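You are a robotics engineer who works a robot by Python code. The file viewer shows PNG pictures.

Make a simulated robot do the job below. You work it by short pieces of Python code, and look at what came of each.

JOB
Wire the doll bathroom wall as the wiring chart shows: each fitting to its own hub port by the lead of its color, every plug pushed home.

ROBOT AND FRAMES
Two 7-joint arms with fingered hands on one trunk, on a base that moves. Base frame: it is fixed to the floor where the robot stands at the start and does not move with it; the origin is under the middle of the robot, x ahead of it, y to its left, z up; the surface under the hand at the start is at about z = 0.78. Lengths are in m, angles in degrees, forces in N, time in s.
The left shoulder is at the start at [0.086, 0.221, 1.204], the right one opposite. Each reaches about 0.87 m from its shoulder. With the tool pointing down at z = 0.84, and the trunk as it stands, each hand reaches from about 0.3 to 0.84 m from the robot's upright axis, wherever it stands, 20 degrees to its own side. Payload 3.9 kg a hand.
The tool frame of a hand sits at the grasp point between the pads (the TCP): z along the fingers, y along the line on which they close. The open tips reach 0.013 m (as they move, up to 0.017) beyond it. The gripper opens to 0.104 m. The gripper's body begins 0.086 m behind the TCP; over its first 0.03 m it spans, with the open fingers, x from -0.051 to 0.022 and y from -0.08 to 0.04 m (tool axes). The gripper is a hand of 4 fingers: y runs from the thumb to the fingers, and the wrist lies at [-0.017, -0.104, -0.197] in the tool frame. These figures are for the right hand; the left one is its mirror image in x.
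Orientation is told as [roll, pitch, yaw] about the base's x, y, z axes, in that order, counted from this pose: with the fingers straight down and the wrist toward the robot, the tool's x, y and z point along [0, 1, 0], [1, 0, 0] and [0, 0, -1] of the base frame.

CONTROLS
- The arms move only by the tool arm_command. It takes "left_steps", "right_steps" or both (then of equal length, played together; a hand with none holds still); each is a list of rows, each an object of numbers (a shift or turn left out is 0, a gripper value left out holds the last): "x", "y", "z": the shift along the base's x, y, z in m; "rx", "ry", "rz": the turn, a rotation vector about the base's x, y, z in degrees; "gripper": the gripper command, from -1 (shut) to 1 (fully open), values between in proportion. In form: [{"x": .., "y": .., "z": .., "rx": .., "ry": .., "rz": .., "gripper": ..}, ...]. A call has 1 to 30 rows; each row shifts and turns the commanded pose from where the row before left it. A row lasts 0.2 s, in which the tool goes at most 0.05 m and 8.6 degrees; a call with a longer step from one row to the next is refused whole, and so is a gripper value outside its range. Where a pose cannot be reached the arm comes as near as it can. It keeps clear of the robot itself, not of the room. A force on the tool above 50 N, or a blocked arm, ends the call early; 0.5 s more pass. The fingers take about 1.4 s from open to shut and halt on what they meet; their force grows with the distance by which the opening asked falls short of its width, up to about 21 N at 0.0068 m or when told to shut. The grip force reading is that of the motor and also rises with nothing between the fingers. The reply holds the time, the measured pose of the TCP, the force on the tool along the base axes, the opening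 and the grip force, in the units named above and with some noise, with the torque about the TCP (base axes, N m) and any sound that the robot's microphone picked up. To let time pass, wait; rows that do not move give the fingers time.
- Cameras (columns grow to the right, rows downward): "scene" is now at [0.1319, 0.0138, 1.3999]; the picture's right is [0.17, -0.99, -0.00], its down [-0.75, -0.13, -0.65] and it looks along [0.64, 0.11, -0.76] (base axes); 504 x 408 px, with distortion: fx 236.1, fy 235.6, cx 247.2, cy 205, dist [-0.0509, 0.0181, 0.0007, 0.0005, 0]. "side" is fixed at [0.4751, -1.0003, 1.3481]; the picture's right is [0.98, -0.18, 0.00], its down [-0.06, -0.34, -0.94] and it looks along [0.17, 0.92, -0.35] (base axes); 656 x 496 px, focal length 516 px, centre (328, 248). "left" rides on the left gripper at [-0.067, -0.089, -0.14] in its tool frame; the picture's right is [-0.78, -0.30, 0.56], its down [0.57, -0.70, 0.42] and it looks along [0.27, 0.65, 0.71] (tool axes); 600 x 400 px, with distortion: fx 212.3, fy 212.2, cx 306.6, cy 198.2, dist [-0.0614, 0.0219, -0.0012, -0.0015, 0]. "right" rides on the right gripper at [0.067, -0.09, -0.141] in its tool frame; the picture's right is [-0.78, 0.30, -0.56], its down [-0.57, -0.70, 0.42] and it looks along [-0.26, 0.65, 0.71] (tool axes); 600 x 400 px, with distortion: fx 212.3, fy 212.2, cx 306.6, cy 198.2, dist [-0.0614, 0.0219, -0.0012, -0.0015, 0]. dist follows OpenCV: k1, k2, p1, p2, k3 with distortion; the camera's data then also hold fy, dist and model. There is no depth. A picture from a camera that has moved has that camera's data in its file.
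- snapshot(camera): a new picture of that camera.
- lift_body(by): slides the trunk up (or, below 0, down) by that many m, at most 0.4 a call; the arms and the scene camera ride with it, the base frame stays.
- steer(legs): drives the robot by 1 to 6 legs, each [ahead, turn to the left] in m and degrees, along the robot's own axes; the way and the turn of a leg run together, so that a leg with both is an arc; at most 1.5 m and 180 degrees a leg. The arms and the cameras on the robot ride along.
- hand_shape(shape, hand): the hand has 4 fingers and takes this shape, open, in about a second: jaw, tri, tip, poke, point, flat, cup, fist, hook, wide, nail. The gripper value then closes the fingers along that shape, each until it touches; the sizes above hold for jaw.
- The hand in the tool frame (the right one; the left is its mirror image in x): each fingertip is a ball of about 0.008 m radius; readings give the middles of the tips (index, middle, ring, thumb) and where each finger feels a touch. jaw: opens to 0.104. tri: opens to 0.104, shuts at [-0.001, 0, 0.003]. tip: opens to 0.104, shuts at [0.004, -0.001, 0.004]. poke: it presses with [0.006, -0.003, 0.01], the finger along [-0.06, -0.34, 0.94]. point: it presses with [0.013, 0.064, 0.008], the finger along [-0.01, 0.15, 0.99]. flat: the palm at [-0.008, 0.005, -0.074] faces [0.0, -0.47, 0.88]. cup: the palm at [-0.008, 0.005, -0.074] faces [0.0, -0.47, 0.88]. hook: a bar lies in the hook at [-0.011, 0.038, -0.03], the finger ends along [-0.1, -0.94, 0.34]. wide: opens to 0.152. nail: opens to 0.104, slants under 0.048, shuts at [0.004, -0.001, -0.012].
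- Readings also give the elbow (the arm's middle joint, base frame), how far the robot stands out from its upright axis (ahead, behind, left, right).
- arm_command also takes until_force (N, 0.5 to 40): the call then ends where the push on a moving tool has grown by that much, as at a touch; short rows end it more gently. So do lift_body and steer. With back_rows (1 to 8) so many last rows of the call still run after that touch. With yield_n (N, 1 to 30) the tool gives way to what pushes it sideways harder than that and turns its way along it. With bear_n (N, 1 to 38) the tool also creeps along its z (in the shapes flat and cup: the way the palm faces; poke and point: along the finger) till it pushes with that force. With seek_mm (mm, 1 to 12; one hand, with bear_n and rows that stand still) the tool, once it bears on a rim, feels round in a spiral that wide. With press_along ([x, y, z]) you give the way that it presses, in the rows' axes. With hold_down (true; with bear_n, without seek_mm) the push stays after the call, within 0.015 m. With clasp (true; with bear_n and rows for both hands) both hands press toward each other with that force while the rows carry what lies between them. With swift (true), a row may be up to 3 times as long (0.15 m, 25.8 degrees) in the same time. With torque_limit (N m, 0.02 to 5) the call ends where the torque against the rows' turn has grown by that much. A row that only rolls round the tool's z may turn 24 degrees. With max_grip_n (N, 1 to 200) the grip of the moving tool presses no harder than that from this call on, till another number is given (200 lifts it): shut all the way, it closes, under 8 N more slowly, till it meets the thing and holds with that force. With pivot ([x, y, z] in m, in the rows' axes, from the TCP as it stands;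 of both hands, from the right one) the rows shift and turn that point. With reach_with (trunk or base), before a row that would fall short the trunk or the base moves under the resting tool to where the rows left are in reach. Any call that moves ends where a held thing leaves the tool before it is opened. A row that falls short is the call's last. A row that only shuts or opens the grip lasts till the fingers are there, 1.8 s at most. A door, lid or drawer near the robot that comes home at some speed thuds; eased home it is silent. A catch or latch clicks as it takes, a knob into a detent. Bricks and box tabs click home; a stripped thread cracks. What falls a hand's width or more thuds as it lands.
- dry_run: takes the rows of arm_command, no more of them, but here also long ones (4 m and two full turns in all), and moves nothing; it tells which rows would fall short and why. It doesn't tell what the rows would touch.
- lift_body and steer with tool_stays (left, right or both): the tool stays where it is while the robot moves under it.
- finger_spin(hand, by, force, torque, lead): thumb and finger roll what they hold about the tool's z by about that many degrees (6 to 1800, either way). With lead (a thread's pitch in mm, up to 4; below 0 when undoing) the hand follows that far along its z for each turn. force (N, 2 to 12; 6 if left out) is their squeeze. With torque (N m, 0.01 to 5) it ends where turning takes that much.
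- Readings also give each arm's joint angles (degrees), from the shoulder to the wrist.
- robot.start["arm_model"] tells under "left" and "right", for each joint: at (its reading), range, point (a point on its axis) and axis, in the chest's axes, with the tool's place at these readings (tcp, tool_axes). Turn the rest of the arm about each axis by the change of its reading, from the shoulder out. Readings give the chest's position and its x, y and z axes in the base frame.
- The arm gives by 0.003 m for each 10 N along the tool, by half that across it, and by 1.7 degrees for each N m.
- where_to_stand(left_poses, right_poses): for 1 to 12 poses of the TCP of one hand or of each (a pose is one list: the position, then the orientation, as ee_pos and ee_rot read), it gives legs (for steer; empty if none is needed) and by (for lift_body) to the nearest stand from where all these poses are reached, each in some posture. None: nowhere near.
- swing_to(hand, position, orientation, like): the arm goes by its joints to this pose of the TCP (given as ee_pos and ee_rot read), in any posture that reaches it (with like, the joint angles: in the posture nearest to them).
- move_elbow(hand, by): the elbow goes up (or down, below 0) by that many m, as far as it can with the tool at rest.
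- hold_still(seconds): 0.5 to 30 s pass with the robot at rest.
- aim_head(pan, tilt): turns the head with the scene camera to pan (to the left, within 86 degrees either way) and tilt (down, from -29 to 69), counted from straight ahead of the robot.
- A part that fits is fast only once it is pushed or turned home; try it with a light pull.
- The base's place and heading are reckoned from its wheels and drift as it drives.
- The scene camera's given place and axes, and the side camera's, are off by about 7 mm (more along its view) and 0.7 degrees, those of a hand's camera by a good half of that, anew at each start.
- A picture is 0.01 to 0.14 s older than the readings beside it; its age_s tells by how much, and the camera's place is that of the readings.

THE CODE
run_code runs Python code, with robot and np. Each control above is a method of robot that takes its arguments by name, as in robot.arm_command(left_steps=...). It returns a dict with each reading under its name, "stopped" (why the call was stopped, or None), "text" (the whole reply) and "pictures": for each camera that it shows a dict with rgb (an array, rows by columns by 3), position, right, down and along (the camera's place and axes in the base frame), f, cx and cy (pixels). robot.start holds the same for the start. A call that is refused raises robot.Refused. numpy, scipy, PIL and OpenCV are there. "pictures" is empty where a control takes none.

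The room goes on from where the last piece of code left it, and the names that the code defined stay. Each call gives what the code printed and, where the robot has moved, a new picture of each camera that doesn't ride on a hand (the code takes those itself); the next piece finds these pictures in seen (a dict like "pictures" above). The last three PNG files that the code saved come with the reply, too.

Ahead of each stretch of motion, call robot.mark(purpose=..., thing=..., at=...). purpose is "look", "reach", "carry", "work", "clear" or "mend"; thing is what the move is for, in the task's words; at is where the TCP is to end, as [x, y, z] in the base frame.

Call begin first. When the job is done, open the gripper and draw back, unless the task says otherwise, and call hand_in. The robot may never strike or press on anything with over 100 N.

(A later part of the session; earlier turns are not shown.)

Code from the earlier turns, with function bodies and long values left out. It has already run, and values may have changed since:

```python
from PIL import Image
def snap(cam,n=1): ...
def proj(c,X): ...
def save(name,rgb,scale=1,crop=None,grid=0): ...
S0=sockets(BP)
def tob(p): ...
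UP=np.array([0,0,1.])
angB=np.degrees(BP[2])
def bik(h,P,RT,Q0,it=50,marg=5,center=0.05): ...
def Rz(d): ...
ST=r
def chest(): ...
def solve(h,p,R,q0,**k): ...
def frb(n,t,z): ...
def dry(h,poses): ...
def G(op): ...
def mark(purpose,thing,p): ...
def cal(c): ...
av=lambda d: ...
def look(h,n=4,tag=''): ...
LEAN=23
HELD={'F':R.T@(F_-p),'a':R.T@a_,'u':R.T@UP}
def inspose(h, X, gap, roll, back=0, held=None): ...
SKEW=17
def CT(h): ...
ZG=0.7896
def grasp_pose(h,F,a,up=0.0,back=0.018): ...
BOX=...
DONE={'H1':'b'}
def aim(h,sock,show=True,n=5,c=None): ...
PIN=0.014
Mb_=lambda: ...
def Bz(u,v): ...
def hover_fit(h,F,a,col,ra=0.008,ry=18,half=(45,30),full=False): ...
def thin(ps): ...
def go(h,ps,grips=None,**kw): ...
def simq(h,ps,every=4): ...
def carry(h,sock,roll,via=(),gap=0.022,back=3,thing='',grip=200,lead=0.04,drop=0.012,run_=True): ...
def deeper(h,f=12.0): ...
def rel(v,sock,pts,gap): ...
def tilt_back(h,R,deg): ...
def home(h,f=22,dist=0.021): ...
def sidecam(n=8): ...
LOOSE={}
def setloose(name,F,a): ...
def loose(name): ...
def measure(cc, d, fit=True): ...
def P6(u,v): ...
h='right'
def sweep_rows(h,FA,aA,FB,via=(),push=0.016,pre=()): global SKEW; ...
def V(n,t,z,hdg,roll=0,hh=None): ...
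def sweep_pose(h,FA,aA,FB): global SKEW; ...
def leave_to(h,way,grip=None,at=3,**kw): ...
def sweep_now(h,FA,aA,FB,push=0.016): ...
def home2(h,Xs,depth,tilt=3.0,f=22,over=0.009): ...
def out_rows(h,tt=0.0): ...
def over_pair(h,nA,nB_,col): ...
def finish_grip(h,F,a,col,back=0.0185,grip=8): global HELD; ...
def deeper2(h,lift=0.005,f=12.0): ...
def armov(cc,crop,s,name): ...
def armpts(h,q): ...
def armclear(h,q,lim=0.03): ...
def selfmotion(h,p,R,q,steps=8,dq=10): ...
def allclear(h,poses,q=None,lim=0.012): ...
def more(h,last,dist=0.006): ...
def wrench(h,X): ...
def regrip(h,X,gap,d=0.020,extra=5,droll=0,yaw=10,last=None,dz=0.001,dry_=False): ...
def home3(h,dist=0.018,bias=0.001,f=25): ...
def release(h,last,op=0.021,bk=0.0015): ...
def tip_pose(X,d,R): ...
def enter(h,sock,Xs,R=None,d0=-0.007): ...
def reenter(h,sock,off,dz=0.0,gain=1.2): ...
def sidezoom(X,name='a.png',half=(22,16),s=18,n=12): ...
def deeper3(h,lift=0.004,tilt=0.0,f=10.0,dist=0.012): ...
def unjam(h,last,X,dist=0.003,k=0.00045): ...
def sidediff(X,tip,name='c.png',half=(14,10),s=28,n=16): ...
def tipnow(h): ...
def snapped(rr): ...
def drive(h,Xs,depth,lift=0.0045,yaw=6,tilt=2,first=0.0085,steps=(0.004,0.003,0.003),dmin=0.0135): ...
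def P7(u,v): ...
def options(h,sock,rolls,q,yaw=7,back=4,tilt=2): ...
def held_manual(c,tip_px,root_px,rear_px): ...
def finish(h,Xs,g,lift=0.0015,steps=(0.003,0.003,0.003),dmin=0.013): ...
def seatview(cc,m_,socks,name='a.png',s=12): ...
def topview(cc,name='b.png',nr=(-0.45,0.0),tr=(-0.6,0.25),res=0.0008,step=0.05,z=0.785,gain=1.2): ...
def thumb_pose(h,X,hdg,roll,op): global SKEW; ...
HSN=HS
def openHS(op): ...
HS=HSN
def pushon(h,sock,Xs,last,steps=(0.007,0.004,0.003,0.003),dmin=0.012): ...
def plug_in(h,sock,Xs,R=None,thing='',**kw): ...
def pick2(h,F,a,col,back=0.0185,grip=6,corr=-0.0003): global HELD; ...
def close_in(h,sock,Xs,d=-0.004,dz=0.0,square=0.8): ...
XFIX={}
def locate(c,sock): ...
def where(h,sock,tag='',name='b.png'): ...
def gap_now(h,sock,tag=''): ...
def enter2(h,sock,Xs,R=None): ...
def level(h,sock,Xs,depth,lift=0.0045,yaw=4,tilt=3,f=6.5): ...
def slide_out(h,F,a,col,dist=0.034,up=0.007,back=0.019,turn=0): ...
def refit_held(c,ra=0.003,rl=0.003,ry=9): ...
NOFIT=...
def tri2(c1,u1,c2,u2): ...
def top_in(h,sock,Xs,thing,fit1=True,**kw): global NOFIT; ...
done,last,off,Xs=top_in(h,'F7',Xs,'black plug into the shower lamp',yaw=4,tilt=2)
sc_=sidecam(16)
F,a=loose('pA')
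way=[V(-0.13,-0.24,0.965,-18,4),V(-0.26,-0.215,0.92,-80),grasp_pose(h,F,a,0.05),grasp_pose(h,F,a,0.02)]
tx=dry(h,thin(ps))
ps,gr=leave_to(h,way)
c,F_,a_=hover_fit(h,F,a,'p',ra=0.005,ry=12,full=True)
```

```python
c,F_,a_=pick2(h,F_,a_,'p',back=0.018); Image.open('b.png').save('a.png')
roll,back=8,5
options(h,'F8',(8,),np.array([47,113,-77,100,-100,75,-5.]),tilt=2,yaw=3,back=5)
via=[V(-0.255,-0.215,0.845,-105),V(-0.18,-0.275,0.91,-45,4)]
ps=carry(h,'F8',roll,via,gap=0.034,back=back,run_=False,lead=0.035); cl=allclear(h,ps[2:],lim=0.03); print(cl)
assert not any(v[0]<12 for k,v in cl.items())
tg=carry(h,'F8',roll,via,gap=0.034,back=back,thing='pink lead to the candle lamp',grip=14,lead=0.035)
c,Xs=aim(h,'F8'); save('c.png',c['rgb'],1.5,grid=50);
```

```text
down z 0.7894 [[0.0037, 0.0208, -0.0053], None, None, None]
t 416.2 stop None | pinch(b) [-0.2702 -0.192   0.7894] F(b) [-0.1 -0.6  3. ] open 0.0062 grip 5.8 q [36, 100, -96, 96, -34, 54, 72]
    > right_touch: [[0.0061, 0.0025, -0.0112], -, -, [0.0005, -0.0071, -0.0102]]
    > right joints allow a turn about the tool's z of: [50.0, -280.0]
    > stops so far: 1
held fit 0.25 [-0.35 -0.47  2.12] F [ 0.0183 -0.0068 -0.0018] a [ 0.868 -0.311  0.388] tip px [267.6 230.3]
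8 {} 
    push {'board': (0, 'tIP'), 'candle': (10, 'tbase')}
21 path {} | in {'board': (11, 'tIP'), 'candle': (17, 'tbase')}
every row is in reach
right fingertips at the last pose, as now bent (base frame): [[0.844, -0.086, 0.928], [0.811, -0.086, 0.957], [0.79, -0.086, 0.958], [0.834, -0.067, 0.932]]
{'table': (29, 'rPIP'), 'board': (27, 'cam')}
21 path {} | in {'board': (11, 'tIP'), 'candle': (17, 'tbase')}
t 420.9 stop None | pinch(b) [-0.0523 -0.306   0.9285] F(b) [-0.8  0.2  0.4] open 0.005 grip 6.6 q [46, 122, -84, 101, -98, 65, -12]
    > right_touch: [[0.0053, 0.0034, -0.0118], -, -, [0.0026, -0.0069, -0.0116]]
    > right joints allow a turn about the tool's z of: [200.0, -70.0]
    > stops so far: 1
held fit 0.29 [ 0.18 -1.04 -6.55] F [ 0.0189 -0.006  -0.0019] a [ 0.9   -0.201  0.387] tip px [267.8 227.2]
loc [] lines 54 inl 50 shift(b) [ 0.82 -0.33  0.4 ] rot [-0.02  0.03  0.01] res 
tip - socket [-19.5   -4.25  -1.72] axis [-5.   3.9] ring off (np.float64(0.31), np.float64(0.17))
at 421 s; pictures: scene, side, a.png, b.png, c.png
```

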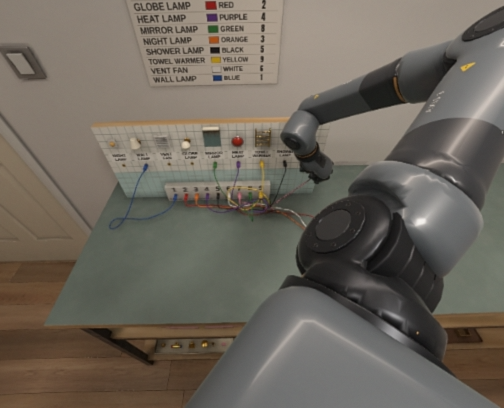

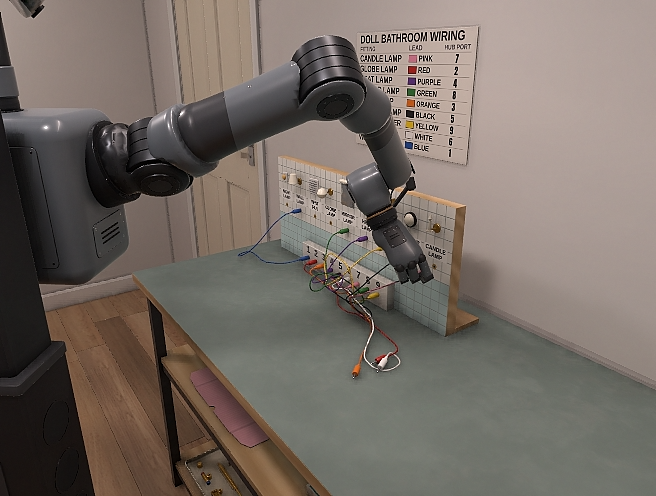

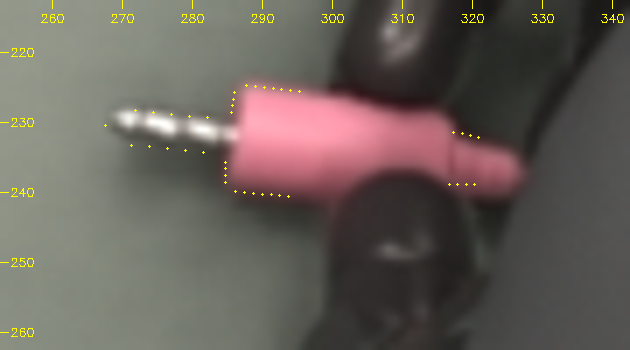

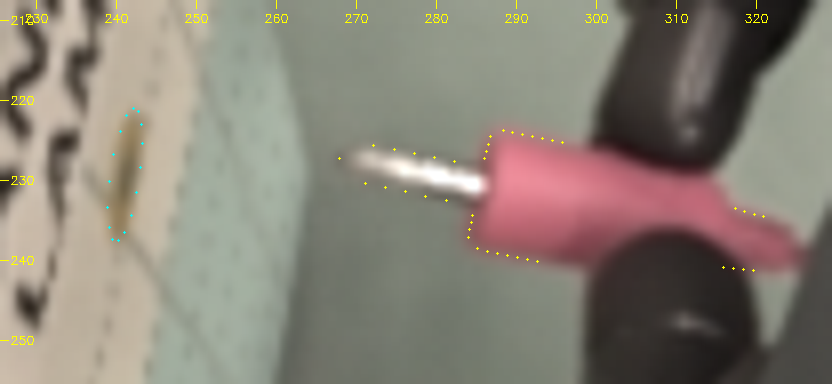

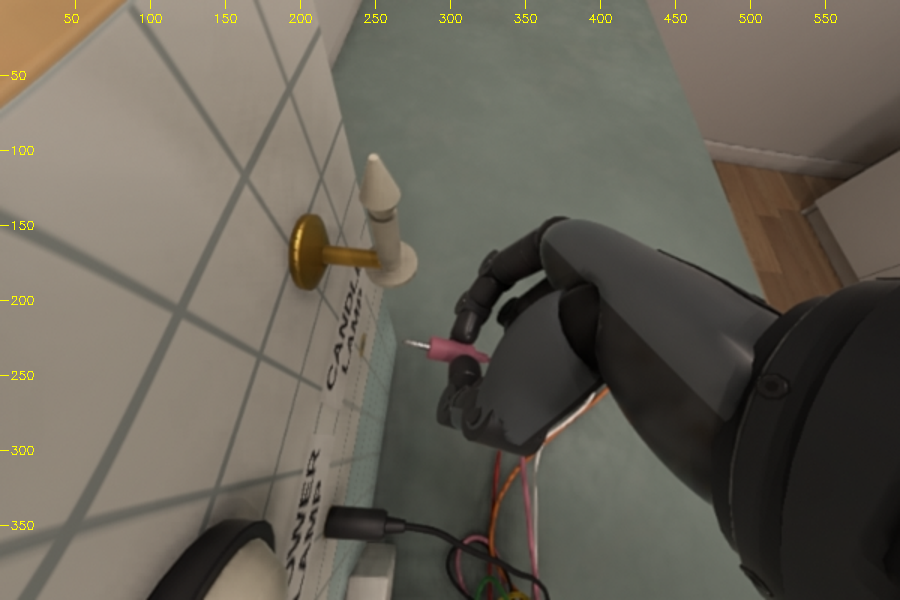

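```python
done,last,off,Xs=top_in(h,'F8',Xs,'pink plug into the candle lamp',yaw=7,tilt=2); print(done)
```

```text
{}
t 422.0 stop None | pinch(b) [-0.0369 -0.3026  0.9306] F(b) [-0.3  0.   0. ] open 0.005 grip 6.7 q [46, 121, -84, 98, -98, 63, -17]
    > right_touch: [[0.0062, 0.0033, -0.0098], -, -, [0.0024, -0.0071, -0.0114]]
    > right joints allow a turn about the tool's z of: [220.0, -70.0]
    > stops so far: 1
held fit 0.29 [-0.1   0.42  0.9 ] F [ 0.0187 -0.0064 -0.002 ] a [ 0.896 -0.216  0.388] tip px [267.8 228. ]
loc [] lines 46 inl 43 shift(b) [ 1.12 -1.4  -0.29] rot [-0.09  0.12 -0.09] res 
tip - socket [-4.21  0.87 -0.24] axis [-0.4  4.2] ring off (np.float64(0.64), np.float64(0.74))
moved [0.1 0.9 0.8]
t 423.3 stop None | pinch(b) [-0.0312 -0.305   0.9289] F(b) [-1.2 -0.   0. ] open 0.005 grip 5.5 q [46, 120, -84, 97, -98, 63, -18]
    > right_touch: [[0.0064, 0.0028, -0.0093], -, -, [0.0013, -0.0072, -0.011]]
    > right joints allow a turn about the tool's z of: [250.0, -70.0]
    > stops so far: 1
by picture [ 2.24 -0.23 -0.17] axis [-0.4  4.1] cam n -0.0183
{'board': (1, 'tIP'), 'candle': (12, 'tbase')}
t 424.6 stop None | pinch(b) [-0.0237 -0.3033  0.9359] F(b) [-4.   1.2 -1.5] open 0.0037 grip 21.2 q [46, 118, -83, 94, -98, 67, -12]
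    > right_touch: [[0.0054, 0.0027, -0.0073], -, -, [0.0013, -0.0067, -0.0071]]
    > right joints allow a turn about the tool's z of: [200.0, -80.0]
    > stops so far: 1
F(b) [-4.   1.2 -1.5] M about pin [-0.019  0.006 -0.014] index [-25.1 -10.4   6.2] thumb [-26.8  11.9   8.8]
by picture [ 8.88 -3.1   6.28] axis [-6.8  5.8] cam n -0.0104
shift mm [0.  0.4 0.2]
t 425.3 stop None | pinch(b) [-0.0198 -0.3038  0.9347] F(b) [-9.7  1.4 -2.6] open 0.003 grip 20.8 q [46, 117, -82, 93, -98, 67, -13]
    > right_touch: [[0.006, 0.0021, -0.0071], -, -, [0.0008, -0.0062, -0.0077]]
    > right joints allow a turn about the tool's z of: [240.0, -80.0]
    > stops so far: 1
F(b) [-9.7  1.4 -2.6] M about pin [-0.032 -0.004 -0.083] index [-22.7 -11.7   3.7] thumb [-26.3   9.2   6.1]
shift mm [-0.   1.5 -0.1]
t 426.2 stop None | pinch(b) [-0.0155 -0.3031  0.9351] F(b) [-9.2  0.4 -2.2] open 0.0031 grip 20.9 q [46, 117, -82, 92, -98, 68, -13]
    > right_touch: [[0.0055, 0.0031, -0.0068], -, -, [0.0003, -0.0061, -0.0087]]
    > right joints allow a turn about the tool's z of: [240.0, -80.0]
    > heard: snap
    > stops so far: 1
F(b) [-9.2  0.4 -2.2] M about pin [ 0.004 -0.014 -0.071] index [-18.4 -11.    4.1] thumb [-22.8  10.2   6.8]
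shift mm [ 0.   1.3 -0.3]
t 426.8 stop None | pinch(b) [-0.0159 -0.3019  0.9347] F(b) [-12.4  -1.2  -1.8] open 0.0031 grip 21.4 q [46, 116, -82, 92, -98, 68, -13]
    > right_touch: [[0.0062, 0.0044, -0.0079], -, -, [0.0015, -0.0061, -0.009]]
    > right joints allow a turn about the tool's z of: [240.0, -80.0]
    > stops so far: 1
F(b) [-12.4  -1.2  -1.8] M about pin [-0.004 -0.015 -0.029] index [-18.8  -9.8   3.7] thumb [-22.3  11.9   6.8]
gap mm 4.2 fit 0.22 [ 0.8  1.  -0.7]
True
at 427 s; pictures: scene, side, b.png, a.png, c.png
```

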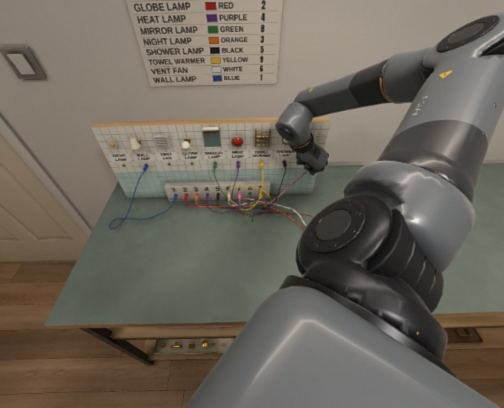

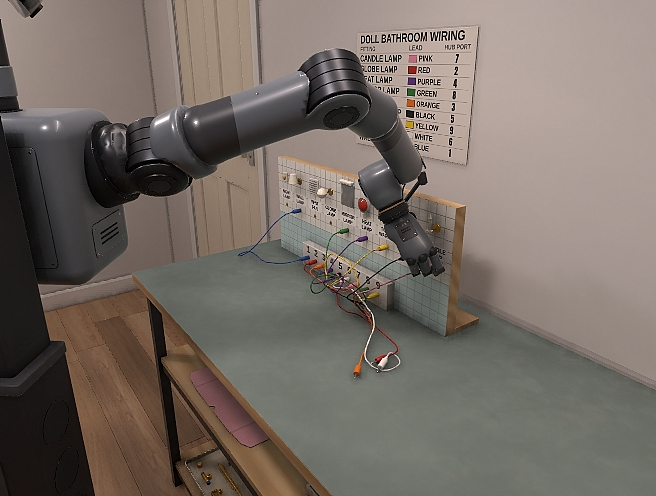

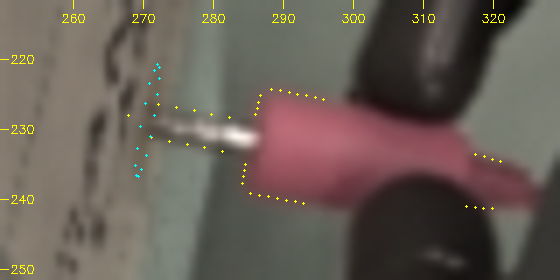

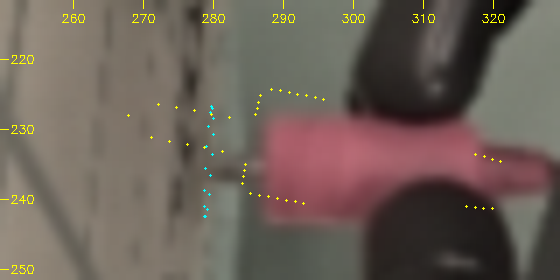

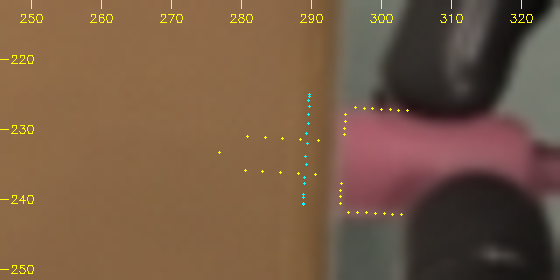

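```python
import inspect
DONE['F8']='p'
```

```text
at 427 s; pictures: none, as the robot has not moved
```

```python
sc_=sidecam(); topview(sc_,'b.png',nr=(-0.4,0.0),tr=(-0.55,0.1),res=0.0006)
save('a.png',sc_['rgb'],2,grid=50)
print(LOOSE)
```

```text
{'oA': (array([-0.36104908, -0.49464895]), np.float64(-136.23205698069435)), 'oB': (array([-0.26825833, -0.35970387]), np.float64(-119.45791958527774)), 'rB': (array([-0.18420761, -0.39660364]), np.float64(-130.3705065879122)), 'wA': (array([-0.17165219, -0.41388792]), np.float64(-109.40185603936149)), 'wB': (array([-0.22142423, -0.53056801]), np.float64(-143.97720590523812)), 'pA': (array([-0.28175532, -0.20645864]), np.float64(-125.6438552278255)), 'pB': (array([-0.34980898, -0.33428994]), np.float64(-136.24259843476975)), 'kA': (array([-0.27893371, -0.11587596]), np.float64(-140.66351317601732)), 'kB': (array([-0.2715, -0.168 ]), np.float64(-134.0)), 'gA': (array([-0.0875, -0.267 ]), np.float64(116.0)), 'gB': (array([-0.115, -0.256]), np.float64(87.0)), 'uA': (array([-0.389 ,  0.0085]), np.float64(-186.0)), 'uB': (array([-0.40674374,  0.06222831]), np.float64(-171.73723536004252)), 'yA': (array([-0.2725, -0.147 ]), np.float64(-112.0)), 'yB': (array([-0.33346877, -0.12568439]), np.float64(-114.88314354680979))}
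at 427 s; pictures: b.png, a.png
```

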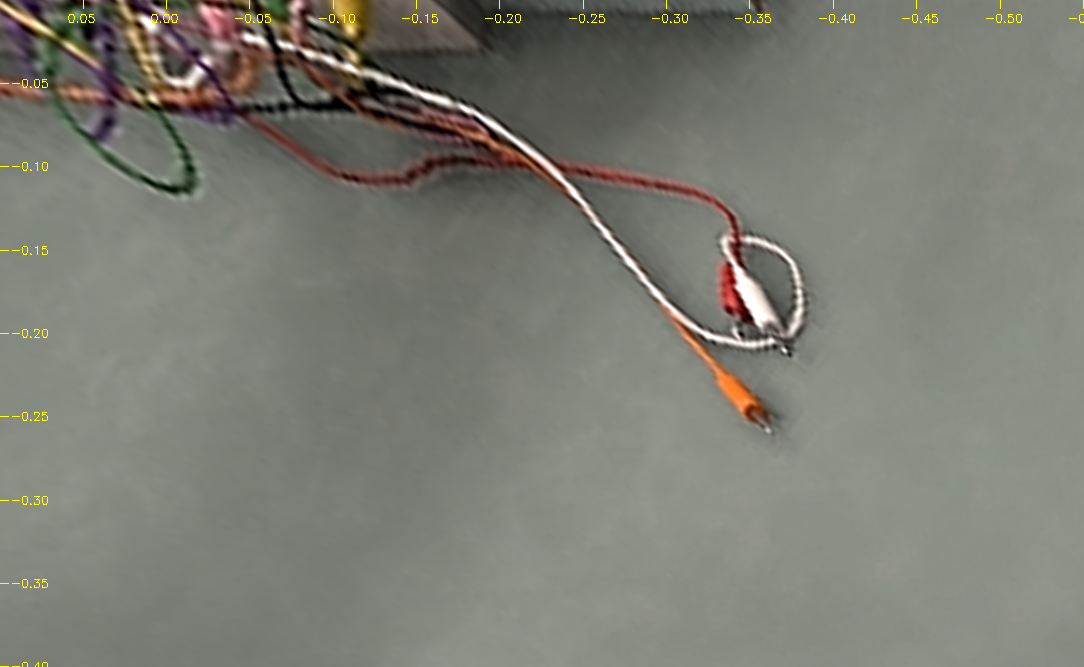

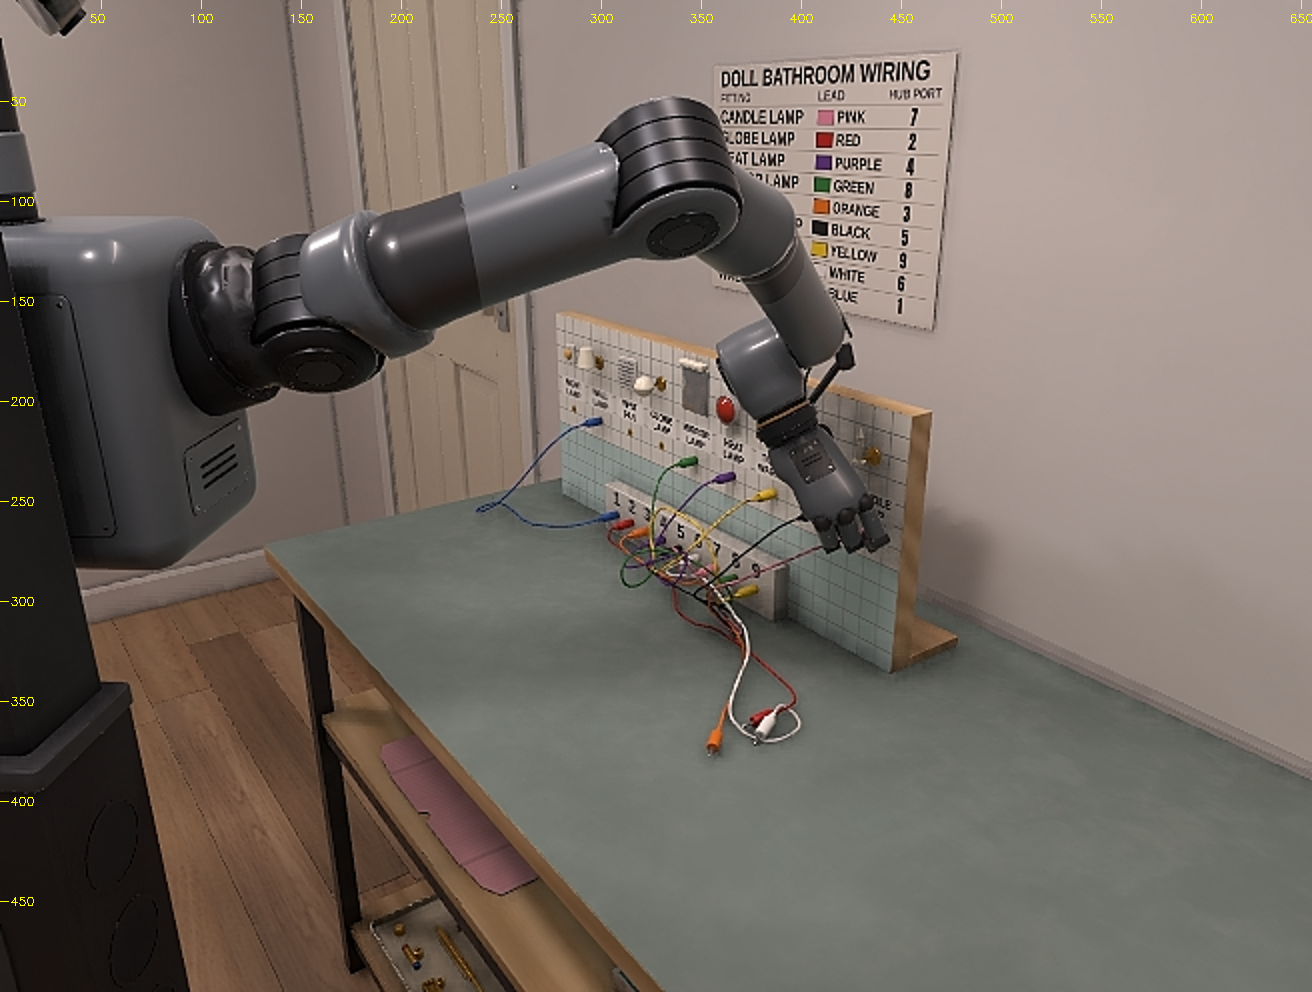

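```python
save('a.png',sc_['rgb']*1.3,8,crop=(300,260,420,385),grid=10)
print(LEAN,SKEW,ZG,PIN,CT(h))
```

```text
23 17 0.7896 0.014 [ 0.0042 -0.0028 -0.0125]
at 427 s; pictures: a.png
```

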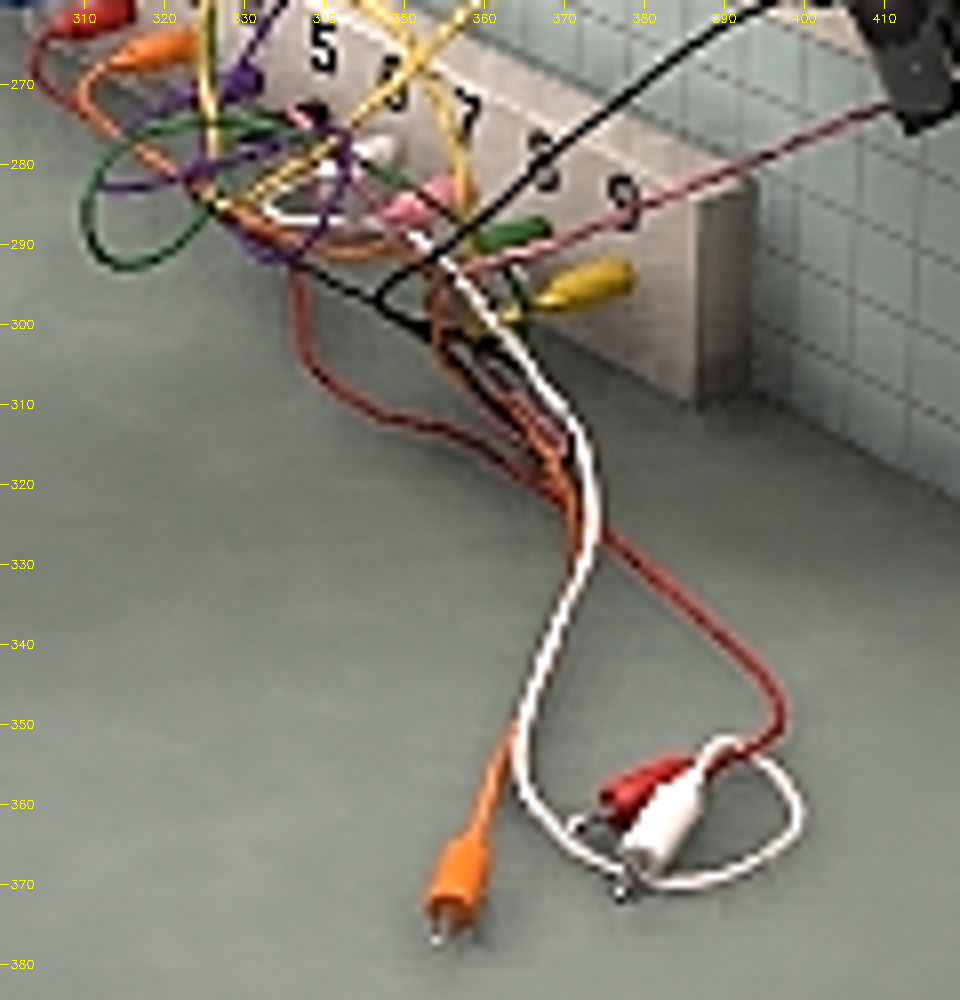

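```python
import types
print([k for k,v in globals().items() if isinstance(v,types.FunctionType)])
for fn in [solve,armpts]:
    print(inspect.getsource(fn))
print({k:ST[k] for k in ST if 'chest' in k or 'robot' in k or 'stands' in k})
print({k:tob(v).round(3) for k,v in S0.items()})
print(BOX)
print(HELD)
```

```text
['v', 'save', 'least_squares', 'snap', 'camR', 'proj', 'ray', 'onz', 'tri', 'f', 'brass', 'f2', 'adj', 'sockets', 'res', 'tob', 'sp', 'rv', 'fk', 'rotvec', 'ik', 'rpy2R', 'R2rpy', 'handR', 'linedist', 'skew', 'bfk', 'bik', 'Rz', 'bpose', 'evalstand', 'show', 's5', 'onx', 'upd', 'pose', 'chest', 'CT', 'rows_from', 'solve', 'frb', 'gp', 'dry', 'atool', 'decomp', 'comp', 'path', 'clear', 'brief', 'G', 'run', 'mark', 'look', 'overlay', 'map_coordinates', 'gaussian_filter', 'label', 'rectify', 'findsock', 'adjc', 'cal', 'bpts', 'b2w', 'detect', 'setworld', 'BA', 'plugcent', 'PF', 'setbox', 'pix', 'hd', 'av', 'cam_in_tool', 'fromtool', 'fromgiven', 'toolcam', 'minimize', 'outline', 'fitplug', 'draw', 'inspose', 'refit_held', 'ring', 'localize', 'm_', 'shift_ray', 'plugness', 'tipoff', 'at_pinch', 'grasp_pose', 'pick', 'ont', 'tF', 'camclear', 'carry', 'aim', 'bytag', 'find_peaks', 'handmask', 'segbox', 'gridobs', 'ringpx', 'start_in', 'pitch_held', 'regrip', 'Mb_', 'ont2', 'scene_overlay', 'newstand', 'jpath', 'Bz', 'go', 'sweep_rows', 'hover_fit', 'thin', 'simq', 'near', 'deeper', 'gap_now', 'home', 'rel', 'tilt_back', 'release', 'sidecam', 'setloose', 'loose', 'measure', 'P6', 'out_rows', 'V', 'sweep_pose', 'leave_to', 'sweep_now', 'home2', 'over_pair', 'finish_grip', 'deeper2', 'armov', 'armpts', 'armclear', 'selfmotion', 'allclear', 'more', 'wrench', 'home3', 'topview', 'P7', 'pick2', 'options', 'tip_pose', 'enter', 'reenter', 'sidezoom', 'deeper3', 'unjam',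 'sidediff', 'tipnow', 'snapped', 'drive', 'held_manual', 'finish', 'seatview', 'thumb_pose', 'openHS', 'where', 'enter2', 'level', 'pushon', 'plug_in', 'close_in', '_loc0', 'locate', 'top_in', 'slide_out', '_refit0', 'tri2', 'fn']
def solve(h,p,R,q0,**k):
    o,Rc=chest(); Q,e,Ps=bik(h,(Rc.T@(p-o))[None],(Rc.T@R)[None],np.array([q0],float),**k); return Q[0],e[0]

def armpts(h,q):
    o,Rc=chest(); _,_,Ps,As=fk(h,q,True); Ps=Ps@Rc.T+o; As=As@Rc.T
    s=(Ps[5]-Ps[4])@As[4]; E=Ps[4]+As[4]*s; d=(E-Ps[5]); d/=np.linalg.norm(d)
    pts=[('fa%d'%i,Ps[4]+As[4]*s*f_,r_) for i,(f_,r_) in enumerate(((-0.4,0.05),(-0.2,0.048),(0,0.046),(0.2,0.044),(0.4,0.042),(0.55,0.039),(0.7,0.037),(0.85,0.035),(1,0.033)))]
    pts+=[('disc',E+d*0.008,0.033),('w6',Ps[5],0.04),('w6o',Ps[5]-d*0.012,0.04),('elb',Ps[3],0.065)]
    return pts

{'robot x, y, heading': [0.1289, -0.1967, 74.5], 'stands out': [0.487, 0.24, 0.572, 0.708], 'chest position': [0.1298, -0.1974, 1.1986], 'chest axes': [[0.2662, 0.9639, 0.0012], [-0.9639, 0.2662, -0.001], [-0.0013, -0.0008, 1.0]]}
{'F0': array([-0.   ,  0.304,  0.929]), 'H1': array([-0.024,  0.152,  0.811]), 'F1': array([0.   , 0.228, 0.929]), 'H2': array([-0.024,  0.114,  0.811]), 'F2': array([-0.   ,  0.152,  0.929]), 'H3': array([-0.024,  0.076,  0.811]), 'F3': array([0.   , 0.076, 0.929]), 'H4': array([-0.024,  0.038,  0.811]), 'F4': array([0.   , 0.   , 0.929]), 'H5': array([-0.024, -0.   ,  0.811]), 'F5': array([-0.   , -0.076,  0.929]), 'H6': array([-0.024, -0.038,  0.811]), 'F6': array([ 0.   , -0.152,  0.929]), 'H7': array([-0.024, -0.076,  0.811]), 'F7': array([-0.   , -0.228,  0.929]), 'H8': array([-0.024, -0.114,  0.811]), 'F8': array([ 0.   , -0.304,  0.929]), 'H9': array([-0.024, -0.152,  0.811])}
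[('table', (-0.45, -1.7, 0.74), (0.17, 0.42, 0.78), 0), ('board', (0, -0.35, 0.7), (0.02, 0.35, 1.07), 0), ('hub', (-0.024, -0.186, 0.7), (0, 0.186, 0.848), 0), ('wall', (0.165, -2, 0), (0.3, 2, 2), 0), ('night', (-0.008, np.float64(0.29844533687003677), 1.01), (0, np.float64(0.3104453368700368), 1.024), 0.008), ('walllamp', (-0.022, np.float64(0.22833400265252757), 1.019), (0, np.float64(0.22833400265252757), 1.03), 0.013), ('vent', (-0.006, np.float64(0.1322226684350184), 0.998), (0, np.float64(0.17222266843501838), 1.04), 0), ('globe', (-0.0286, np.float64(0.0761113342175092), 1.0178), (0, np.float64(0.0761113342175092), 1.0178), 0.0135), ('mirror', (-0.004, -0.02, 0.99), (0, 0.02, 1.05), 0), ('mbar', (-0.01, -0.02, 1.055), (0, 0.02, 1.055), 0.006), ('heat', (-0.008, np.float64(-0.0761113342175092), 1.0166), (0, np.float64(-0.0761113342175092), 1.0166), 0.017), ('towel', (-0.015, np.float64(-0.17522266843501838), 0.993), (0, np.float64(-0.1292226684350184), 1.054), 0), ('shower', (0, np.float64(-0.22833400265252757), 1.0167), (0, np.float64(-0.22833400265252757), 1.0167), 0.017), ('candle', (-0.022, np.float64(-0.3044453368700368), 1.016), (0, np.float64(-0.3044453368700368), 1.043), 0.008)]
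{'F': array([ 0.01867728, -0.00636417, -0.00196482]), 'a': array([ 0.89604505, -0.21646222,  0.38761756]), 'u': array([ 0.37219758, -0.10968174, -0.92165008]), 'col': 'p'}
at 427 s; pictures: none, as the robot has not moved
```

```python
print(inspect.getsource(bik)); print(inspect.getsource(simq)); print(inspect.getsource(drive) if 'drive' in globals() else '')
o_,Rc_=chest(); print(tob(o_),np.degrees(np.arctan2(Rc_[1,0],Rc_[0,0]))-angB)
def chest_at(n,t,hdg,z): return frb(n,t,z),Rz(hdg+angB)
q_now=np.array(ST['right_joint angles'])
def reach(st,P,seeds):
    o,Rc=chest_at(*st); p,R=P
    Q,e,Ps=bik('right',np.repeat((Rc.T@(p-o))[None],len(seeds),0),np.repeat((Rc.T@R)[None],len(seeds),0),np.array(seeds,float),it=40,center=0.0,marg=3)
    i=e.argmin(); return Q[i],e[i]
PS={k:inspose(h,S0[k],-0.004,8,5) for k in ('F3','F2','F0')}
PS['w']=grasp_pose(h,frb(-0.2,-0.38,0.786),av(-150+angB)); PS['r']=grasp_pose(h,frb(-0.19,-0.343,0.786),av(-184+angB)); PS['o']=grasp_pose(h,frb(-0.25,-0.355,0.786),av(-140+angB))
seeds=[q_now,[46,100,-82,60,-98,60,-13],[0,70,-60,100,60,-60,0],[-20,70,-40,100,80,30,0],[20,60,-30,90,0,0,0],[0,60,0,90,-90,40,0]]
for st in [(-0.748,-0.128,50,1.196),(-0.748,-0.128,50,1.15),(-0.748,-0.128,70,1.196),(-0.748,-0.128,90,1.196),(-0.748,-0.03,70,1.196),(-0.748,-0.03,90,1.196),(-0.748,0.07,70,1.196),(-0.748,0.07,90,1.196),(-0.748,0.15,50,1.196)]:
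    print(st,{k:(round(r_[1]*1e3),int(r_[0][3])) for k,P in PS.items() for r_ in [reach(st,P,seeds)]})
```

```text
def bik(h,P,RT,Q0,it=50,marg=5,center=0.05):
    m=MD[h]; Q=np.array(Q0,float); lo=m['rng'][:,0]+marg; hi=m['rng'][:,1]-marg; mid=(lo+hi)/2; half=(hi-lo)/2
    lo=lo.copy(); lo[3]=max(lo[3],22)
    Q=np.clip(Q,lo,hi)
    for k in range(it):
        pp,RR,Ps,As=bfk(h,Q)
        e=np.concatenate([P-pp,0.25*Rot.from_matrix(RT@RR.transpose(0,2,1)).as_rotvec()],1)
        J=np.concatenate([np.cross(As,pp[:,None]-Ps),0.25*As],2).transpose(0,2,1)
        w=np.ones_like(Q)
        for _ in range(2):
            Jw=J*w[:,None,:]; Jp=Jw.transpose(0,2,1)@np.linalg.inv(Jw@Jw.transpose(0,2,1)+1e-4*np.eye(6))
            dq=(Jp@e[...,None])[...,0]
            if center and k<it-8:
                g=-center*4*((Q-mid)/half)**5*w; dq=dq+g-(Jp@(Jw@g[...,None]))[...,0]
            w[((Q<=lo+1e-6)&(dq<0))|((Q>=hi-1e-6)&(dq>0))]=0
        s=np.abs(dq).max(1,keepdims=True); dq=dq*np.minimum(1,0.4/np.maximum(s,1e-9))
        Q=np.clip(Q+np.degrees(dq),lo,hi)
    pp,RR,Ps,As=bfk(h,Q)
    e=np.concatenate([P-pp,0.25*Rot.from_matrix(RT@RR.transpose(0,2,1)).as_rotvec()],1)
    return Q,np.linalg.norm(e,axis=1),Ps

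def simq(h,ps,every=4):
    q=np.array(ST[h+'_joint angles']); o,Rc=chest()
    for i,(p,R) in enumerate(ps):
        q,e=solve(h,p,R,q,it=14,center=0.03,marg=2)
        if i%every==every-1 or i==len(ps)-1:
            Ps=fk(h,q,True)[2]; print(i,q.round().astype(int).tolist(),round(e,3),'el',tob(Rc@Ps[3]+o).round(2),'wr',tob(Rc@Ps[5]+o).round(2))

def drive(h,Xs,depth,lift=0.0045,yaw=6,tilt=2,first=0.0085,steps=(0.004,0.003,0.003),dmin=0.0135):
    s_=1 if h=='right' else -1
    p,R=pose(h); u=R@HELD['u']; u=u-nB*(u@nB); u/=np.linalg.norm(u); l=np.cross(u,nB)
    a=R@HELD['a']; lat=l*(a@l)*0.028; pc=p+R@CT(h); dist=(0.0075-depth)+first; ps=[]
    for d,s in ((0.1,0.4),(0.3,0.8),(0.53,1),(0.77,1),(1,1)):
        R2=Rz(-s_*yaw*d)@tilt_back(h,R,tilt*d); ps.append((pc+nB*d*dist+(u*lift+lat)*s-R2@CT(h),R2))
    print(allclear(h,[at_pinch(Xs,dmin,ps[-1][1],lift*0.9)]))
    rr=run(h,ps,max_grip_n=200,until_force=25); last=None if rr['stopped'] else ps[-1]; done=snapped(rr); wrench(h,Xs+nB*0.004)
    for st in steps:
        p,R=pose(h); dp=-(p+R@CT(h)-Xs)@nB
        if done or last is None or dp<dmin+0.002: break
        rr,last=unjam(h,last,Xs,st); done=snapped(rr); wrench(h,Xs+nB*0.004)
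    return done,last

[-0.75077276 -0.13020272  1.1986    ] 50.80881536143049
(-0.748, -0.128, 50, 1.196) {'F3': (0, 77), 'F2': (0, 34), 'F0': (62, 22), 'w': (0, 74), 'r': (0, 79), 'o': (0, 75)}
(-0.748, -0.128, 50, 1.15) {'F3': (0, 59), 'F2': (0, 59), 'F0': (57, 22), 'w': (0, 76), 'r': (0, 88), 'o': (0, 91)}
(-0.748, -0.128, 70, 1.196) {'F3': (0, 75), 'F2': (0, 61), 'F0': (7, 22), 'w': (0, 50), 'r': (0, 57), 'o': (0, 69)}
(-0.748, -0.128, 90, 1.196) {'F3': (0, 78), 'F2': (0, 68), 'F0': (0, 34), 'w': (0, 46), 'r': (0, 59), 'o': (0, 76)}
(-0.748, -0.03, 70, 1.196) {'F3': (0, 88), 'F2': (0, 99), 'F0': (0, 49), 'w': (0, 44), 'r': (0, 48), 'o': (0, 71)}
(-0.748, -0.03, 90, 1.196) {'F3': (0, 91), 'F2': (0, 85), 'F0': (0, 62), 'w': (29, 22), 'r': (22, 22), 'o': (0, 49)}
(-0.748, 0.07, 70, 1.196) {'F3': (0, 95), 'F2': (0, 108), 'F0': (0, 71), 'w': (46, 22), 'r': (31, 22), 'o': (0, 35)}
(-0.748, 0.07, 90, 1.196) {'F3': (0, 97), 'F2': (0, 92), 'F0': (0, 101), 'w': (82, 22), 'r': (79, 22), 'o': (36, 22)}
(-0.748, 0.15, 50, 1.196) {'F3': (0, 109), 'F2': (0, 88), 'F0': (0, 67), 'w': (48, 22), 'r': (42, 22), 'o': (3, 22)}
at 427 s; pictures: none, as the robot has not moved
```

```python
def lowpts(R,p,HSx,ctr,a,lim=0.03):
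    l=np.cross(UP,a)
    for nm,c,r_ in HSx:
        X=p+R@np.array(c); b=X[2]-r_-0.78
        if b<lim: print('  ',nm,'along %.0f left %.0f bottom %.0f r %.0f'%((X-ctr)@a*1e3,(X-ctr)@l*1e3,b*1e3,r_*1e3))
a0=av(angB); F0_=frb(-0.2,-0.3,0.786); g=grasp_pose(h,F0_,a0); lowpts(g[1],g[0],HS,F0_-a0*0.018,a0)
print(HS)
c=look(h,tag='F8 held'); save('a.png',c['rgb']*1.2,2,grid=50)
s=snap('scene',6); save('b.png',s['rgb']*1.2,2.5,grid=50)
```

```text
   idx along -2 left -19 bottom 1 r 8
   thb along 1 left 15 bottom 2 r 8
   iDIP along -6 left -36 bottom 2 r 8
   tIP along 4 left 38 bottom 8 r 9
   iPIP along -17 left -50 bottom 18 r 10
   rPIP along -53 left -22 bottom 0 r 9
   rDIP along -43 left 3 bottom 6 r 9
   mDIP along -22 left -6 bottom 8 r 9
   mPIP along -31 left -31 bottom 10 r 9
[('idx', (0.008, 0.016, -0.0122), 0.008), ('thb', (0.001, -0.018, -0.0125), 0.008), ('iDIP', (0.009, 0.033, -0.015), 0.008), ('tIP', (0.0, -0.041, -0.018), 0.009), ('iPIP', (0.011, 0.047, -0.036), 0.01), ('rPIP', (-0.036, 0.033, -0.033), 0.009), ('rDIP', (-0.033, 0.005, -0.034), 0.009), ('mDIP', (-0.011, 0.008, -0.028), 0.009), ('mPIP', (-0.011, 0.034, -0.033), 0.009), ('iMCP', (0.012, 0.032, -0.08), 0.013), ('iprox', (0.011, 0.04, -0.058), 0.01), ('rMCP', (-0.037, 0.032, -0.08), 0.014), ('tMCP', (0, -0.046, -0.05), 0.013), ('cam', (0.0686, -0.094, -0.145), 0.016), ('cam2', (0.072, -0.103, -0.155), 0.016), ('tbase', (0.0, -0.028, -0.09), 0.015), ('tmeta', (0.0, -0.037, -0.07), 0.015), ('palm', (0.008, 0.0, -0.095), 0.014), ('palm2', (0.005, -0.03, -0.11), 0.015), ('flange', (-0.017, -0.06, -0.14), 0.034), ('wrist', (-0.017, -0.104, -0.197), 0.045), ('brkt', (0.04, -0.08, -0.145), 0.01)]
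at 427 s; pictures: a.png, b.png
```

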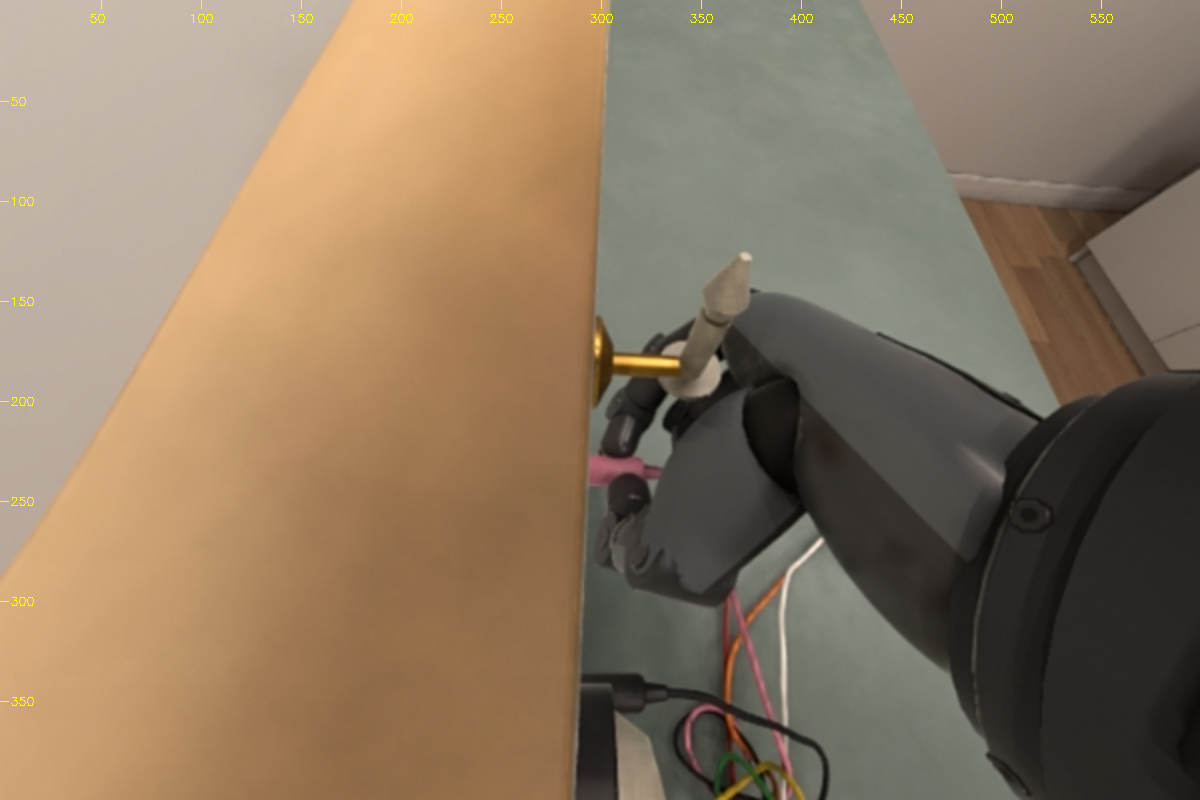

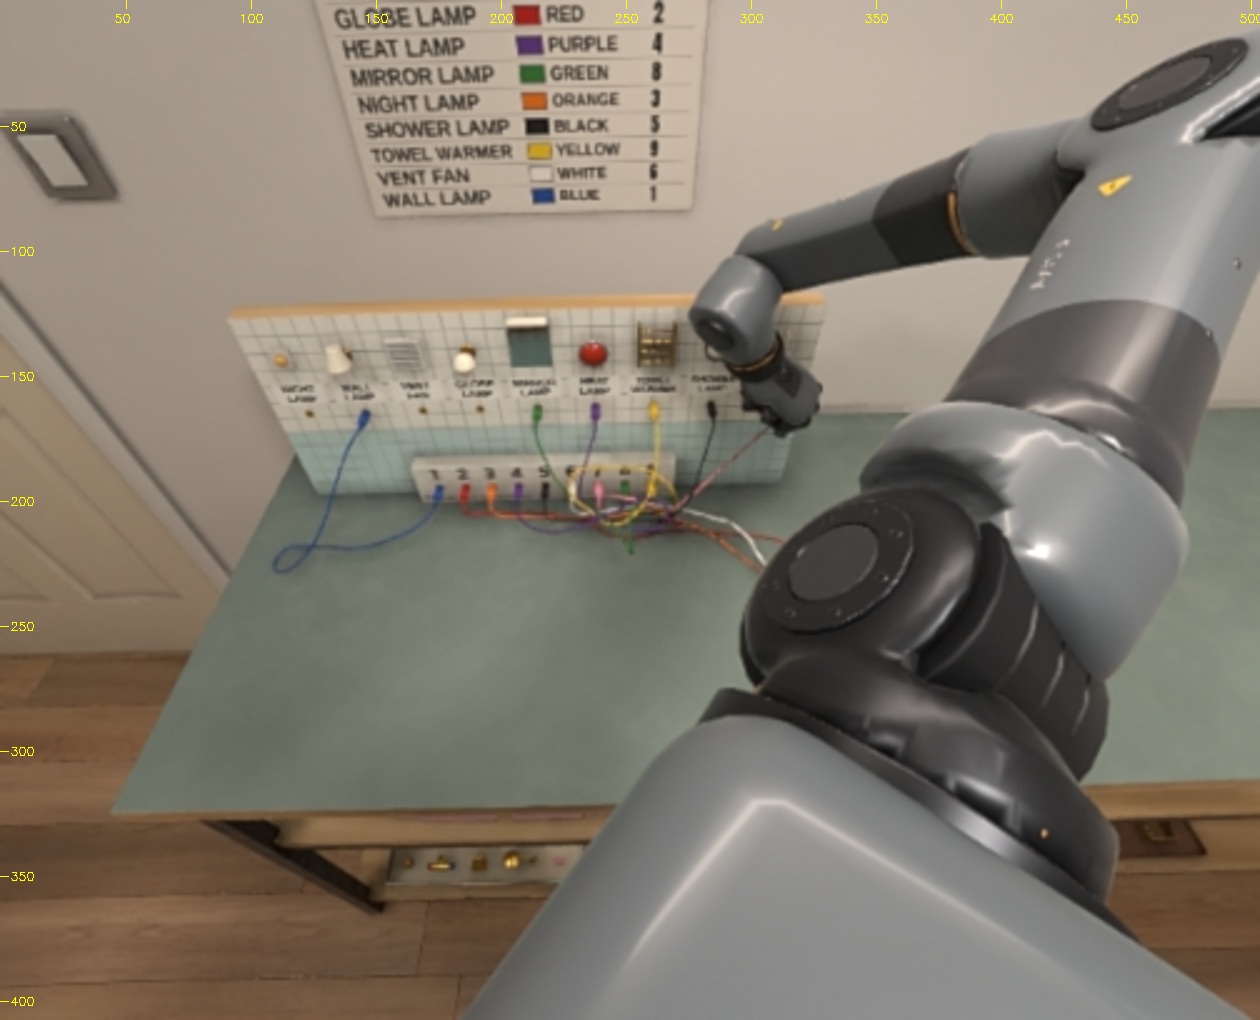

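```python
HSN=HS if 'HSN' not in globals() else HSN
Xg=frb(-0.2035,-0.3545,0.7905)
for roll in (0,-6,-10):
    P=thumb_pose(h,Xg,-170,roll,0.066); print(roll); lowpts(P[1],P[0],openHS(0.066),Xg,av(-170+angB))
hovT=thumb_pose(h,Xg+UP*0.035,-170,-7,0.066)
way=[V(-0.13,-0.31,0.965,-18,4),V(-0.2,-0.33,0.92,-90,0),(hovT[0]+UP*0.03,hovT[1]),hovT]
ps,gr=leave_to(h,way,G(0.066),4); print(len(ps),allclear(h,ps)); print(dry(h,thin(ps))[:300]); simq(h,ps,5)
```

```text
0
   idx along 0 left -84 bottom 1 r 8
   thb along 0 left 0 bottom 2 r 8
   iDIP along -6 left -94 bottom 16 r 8
   tIP along -7 left 11 bottom 20 r 9
   rPIP along -54 left -71 bottom 13 r 9
   rDIP along -48 left -43 bottom 17 r 9
   mDIP along -26 left -49 bottom 20 r 9
   mPIP along -31 left -75 bottom 23 r 9
-6
   idx along 0 left -84 bottom 10 r 8
   thb along 0 left 0 bottom 2 r 8
   iDIP along -6 left -92 bottom 26 r 8
   tIP along -7 left 13 bottom 19 r 9
   rPIP along -54 left -69 bottom 21 r 9
   rDIP along -48 left -41 bottom 21 r 9
   mDIP along -26 left -47 bottom 25 r 9
-10
   idx along 0 left -83 bottom 16 r 8
   thb along 0 left 0 bottom 2 r 8
   tIP along -7 left 15 bottom 18 r 9
   rPIP along -54 left -67 bottom 25 r 9
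   rDIP along -48 left -40 bottom 24 r 9
   mDIP along -26 left -45 bottom 28 r 9
27 {'board': (3, 'tIP'), 'plugF8': (4, 'idx')}
every row is in reach
right fingertips at the last pose, as now bent (base frame): [[0.702, -0.136, 0.842], [0.739, -0.13, 0.876], [0.759, -0.124, 0.874], [0.72, -0.148, 0.839]]
4 [40, 126, -75, 106, -94, 71, -7] 0.0 el [-0.35 -0.4   1.34] wr [-0.15 -0.21  1.14]
9 [32, 126, -72, 106, -76, 84, 19] 0.0 el [-0.35 -0.39  1.34] wr [-0.15 -0.21  1.13]
14 [24, 121, -75, 95, -54, 82, 39] 0.0 el [-0.33 -0.38  1.32] wr [-0.1  -0.26  1.1 ]
19 [16, 117, -79, 86, -25, 79, 50] 0.0 el [-0.32 -0.38  1.31] wr [-0.07 -0.33  1.07]
24 [6, 117, -87, 89, 10, 71, 52] 0.0 el [-0.32 -0.39  1.3 ] wr [-0.1  -0.42  1.03]
26 [3, 110, -85, 85, 12, 69, 51] 0.0 el [-0.31 -0.39  1.27] wr [-0.11 -0.42  0.99]
at 427 s; pictures: scene, side
```

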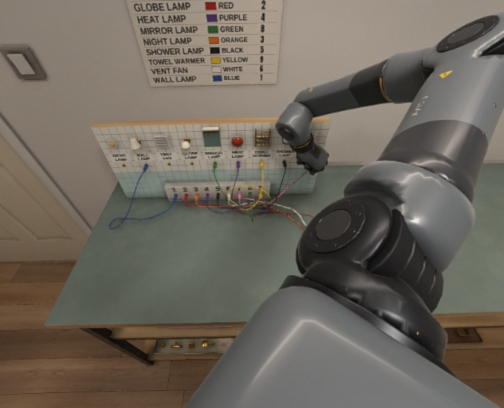

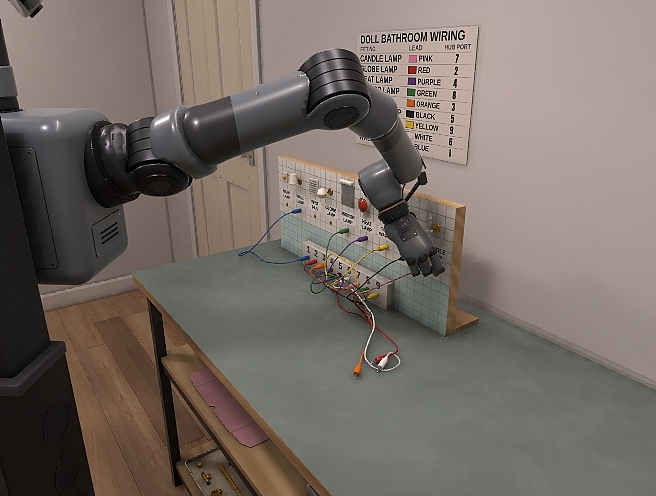

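```python
mark('clear','pink plug in the candle lamp socket',out_rows(h)[-1][0])
release(h,last)
way=[V(-0.135,-0.31,0.965,-18,4),V(-0.21,-0.335,0.92,-90,0),(hovT[0]+UP*0.03,hovT[1]),hovT]
ps,gr=leave_to(h,way,G(0.066),4)
mark('reach','white lead, free plug',hovT[0])
go(h,ps,gr)
c=look(h,6,tag='over rw'); cc=cal(c)
save('a.png',c['rgb']*1.1,2,grid=50)
ctr=proj(cc,Xg)[0]; print(ctr)
save('b.png',c['rgb']*1.1,7,crop=(int(ctr[0]-70),int(ctr[1]-55),int(ctr[0]+90),int(ctr[1]+55)),grid=10)
```

```text
t 428.7 stop None | pinch(b) [-0.0163 -0.2997  0.9358] F(b) [0.1 0.3 0.4] open 0.0221 grip 0.1 q [46, 117, -82, 92, -98, 68, -13]
    > right joints allow a turn about the tool's z of: [200.0, -80.0]
    > stops so far: 1
t 434.6 stop None | pinch(b) [-0.2043 -0.3157  0.8407] F(b) [ 0.2 -0.5  0. ] open 0.0661 grip 0.1 q [30, 110, -112, 84, 11, 69, 51]
    > right joints allow a turn about the tool's z of: [220.0, -260.0]
    > stops so far: 1
[280.20897735 301.82035635]
at 435 s; pictures: scene, side, a.png, b.png
```

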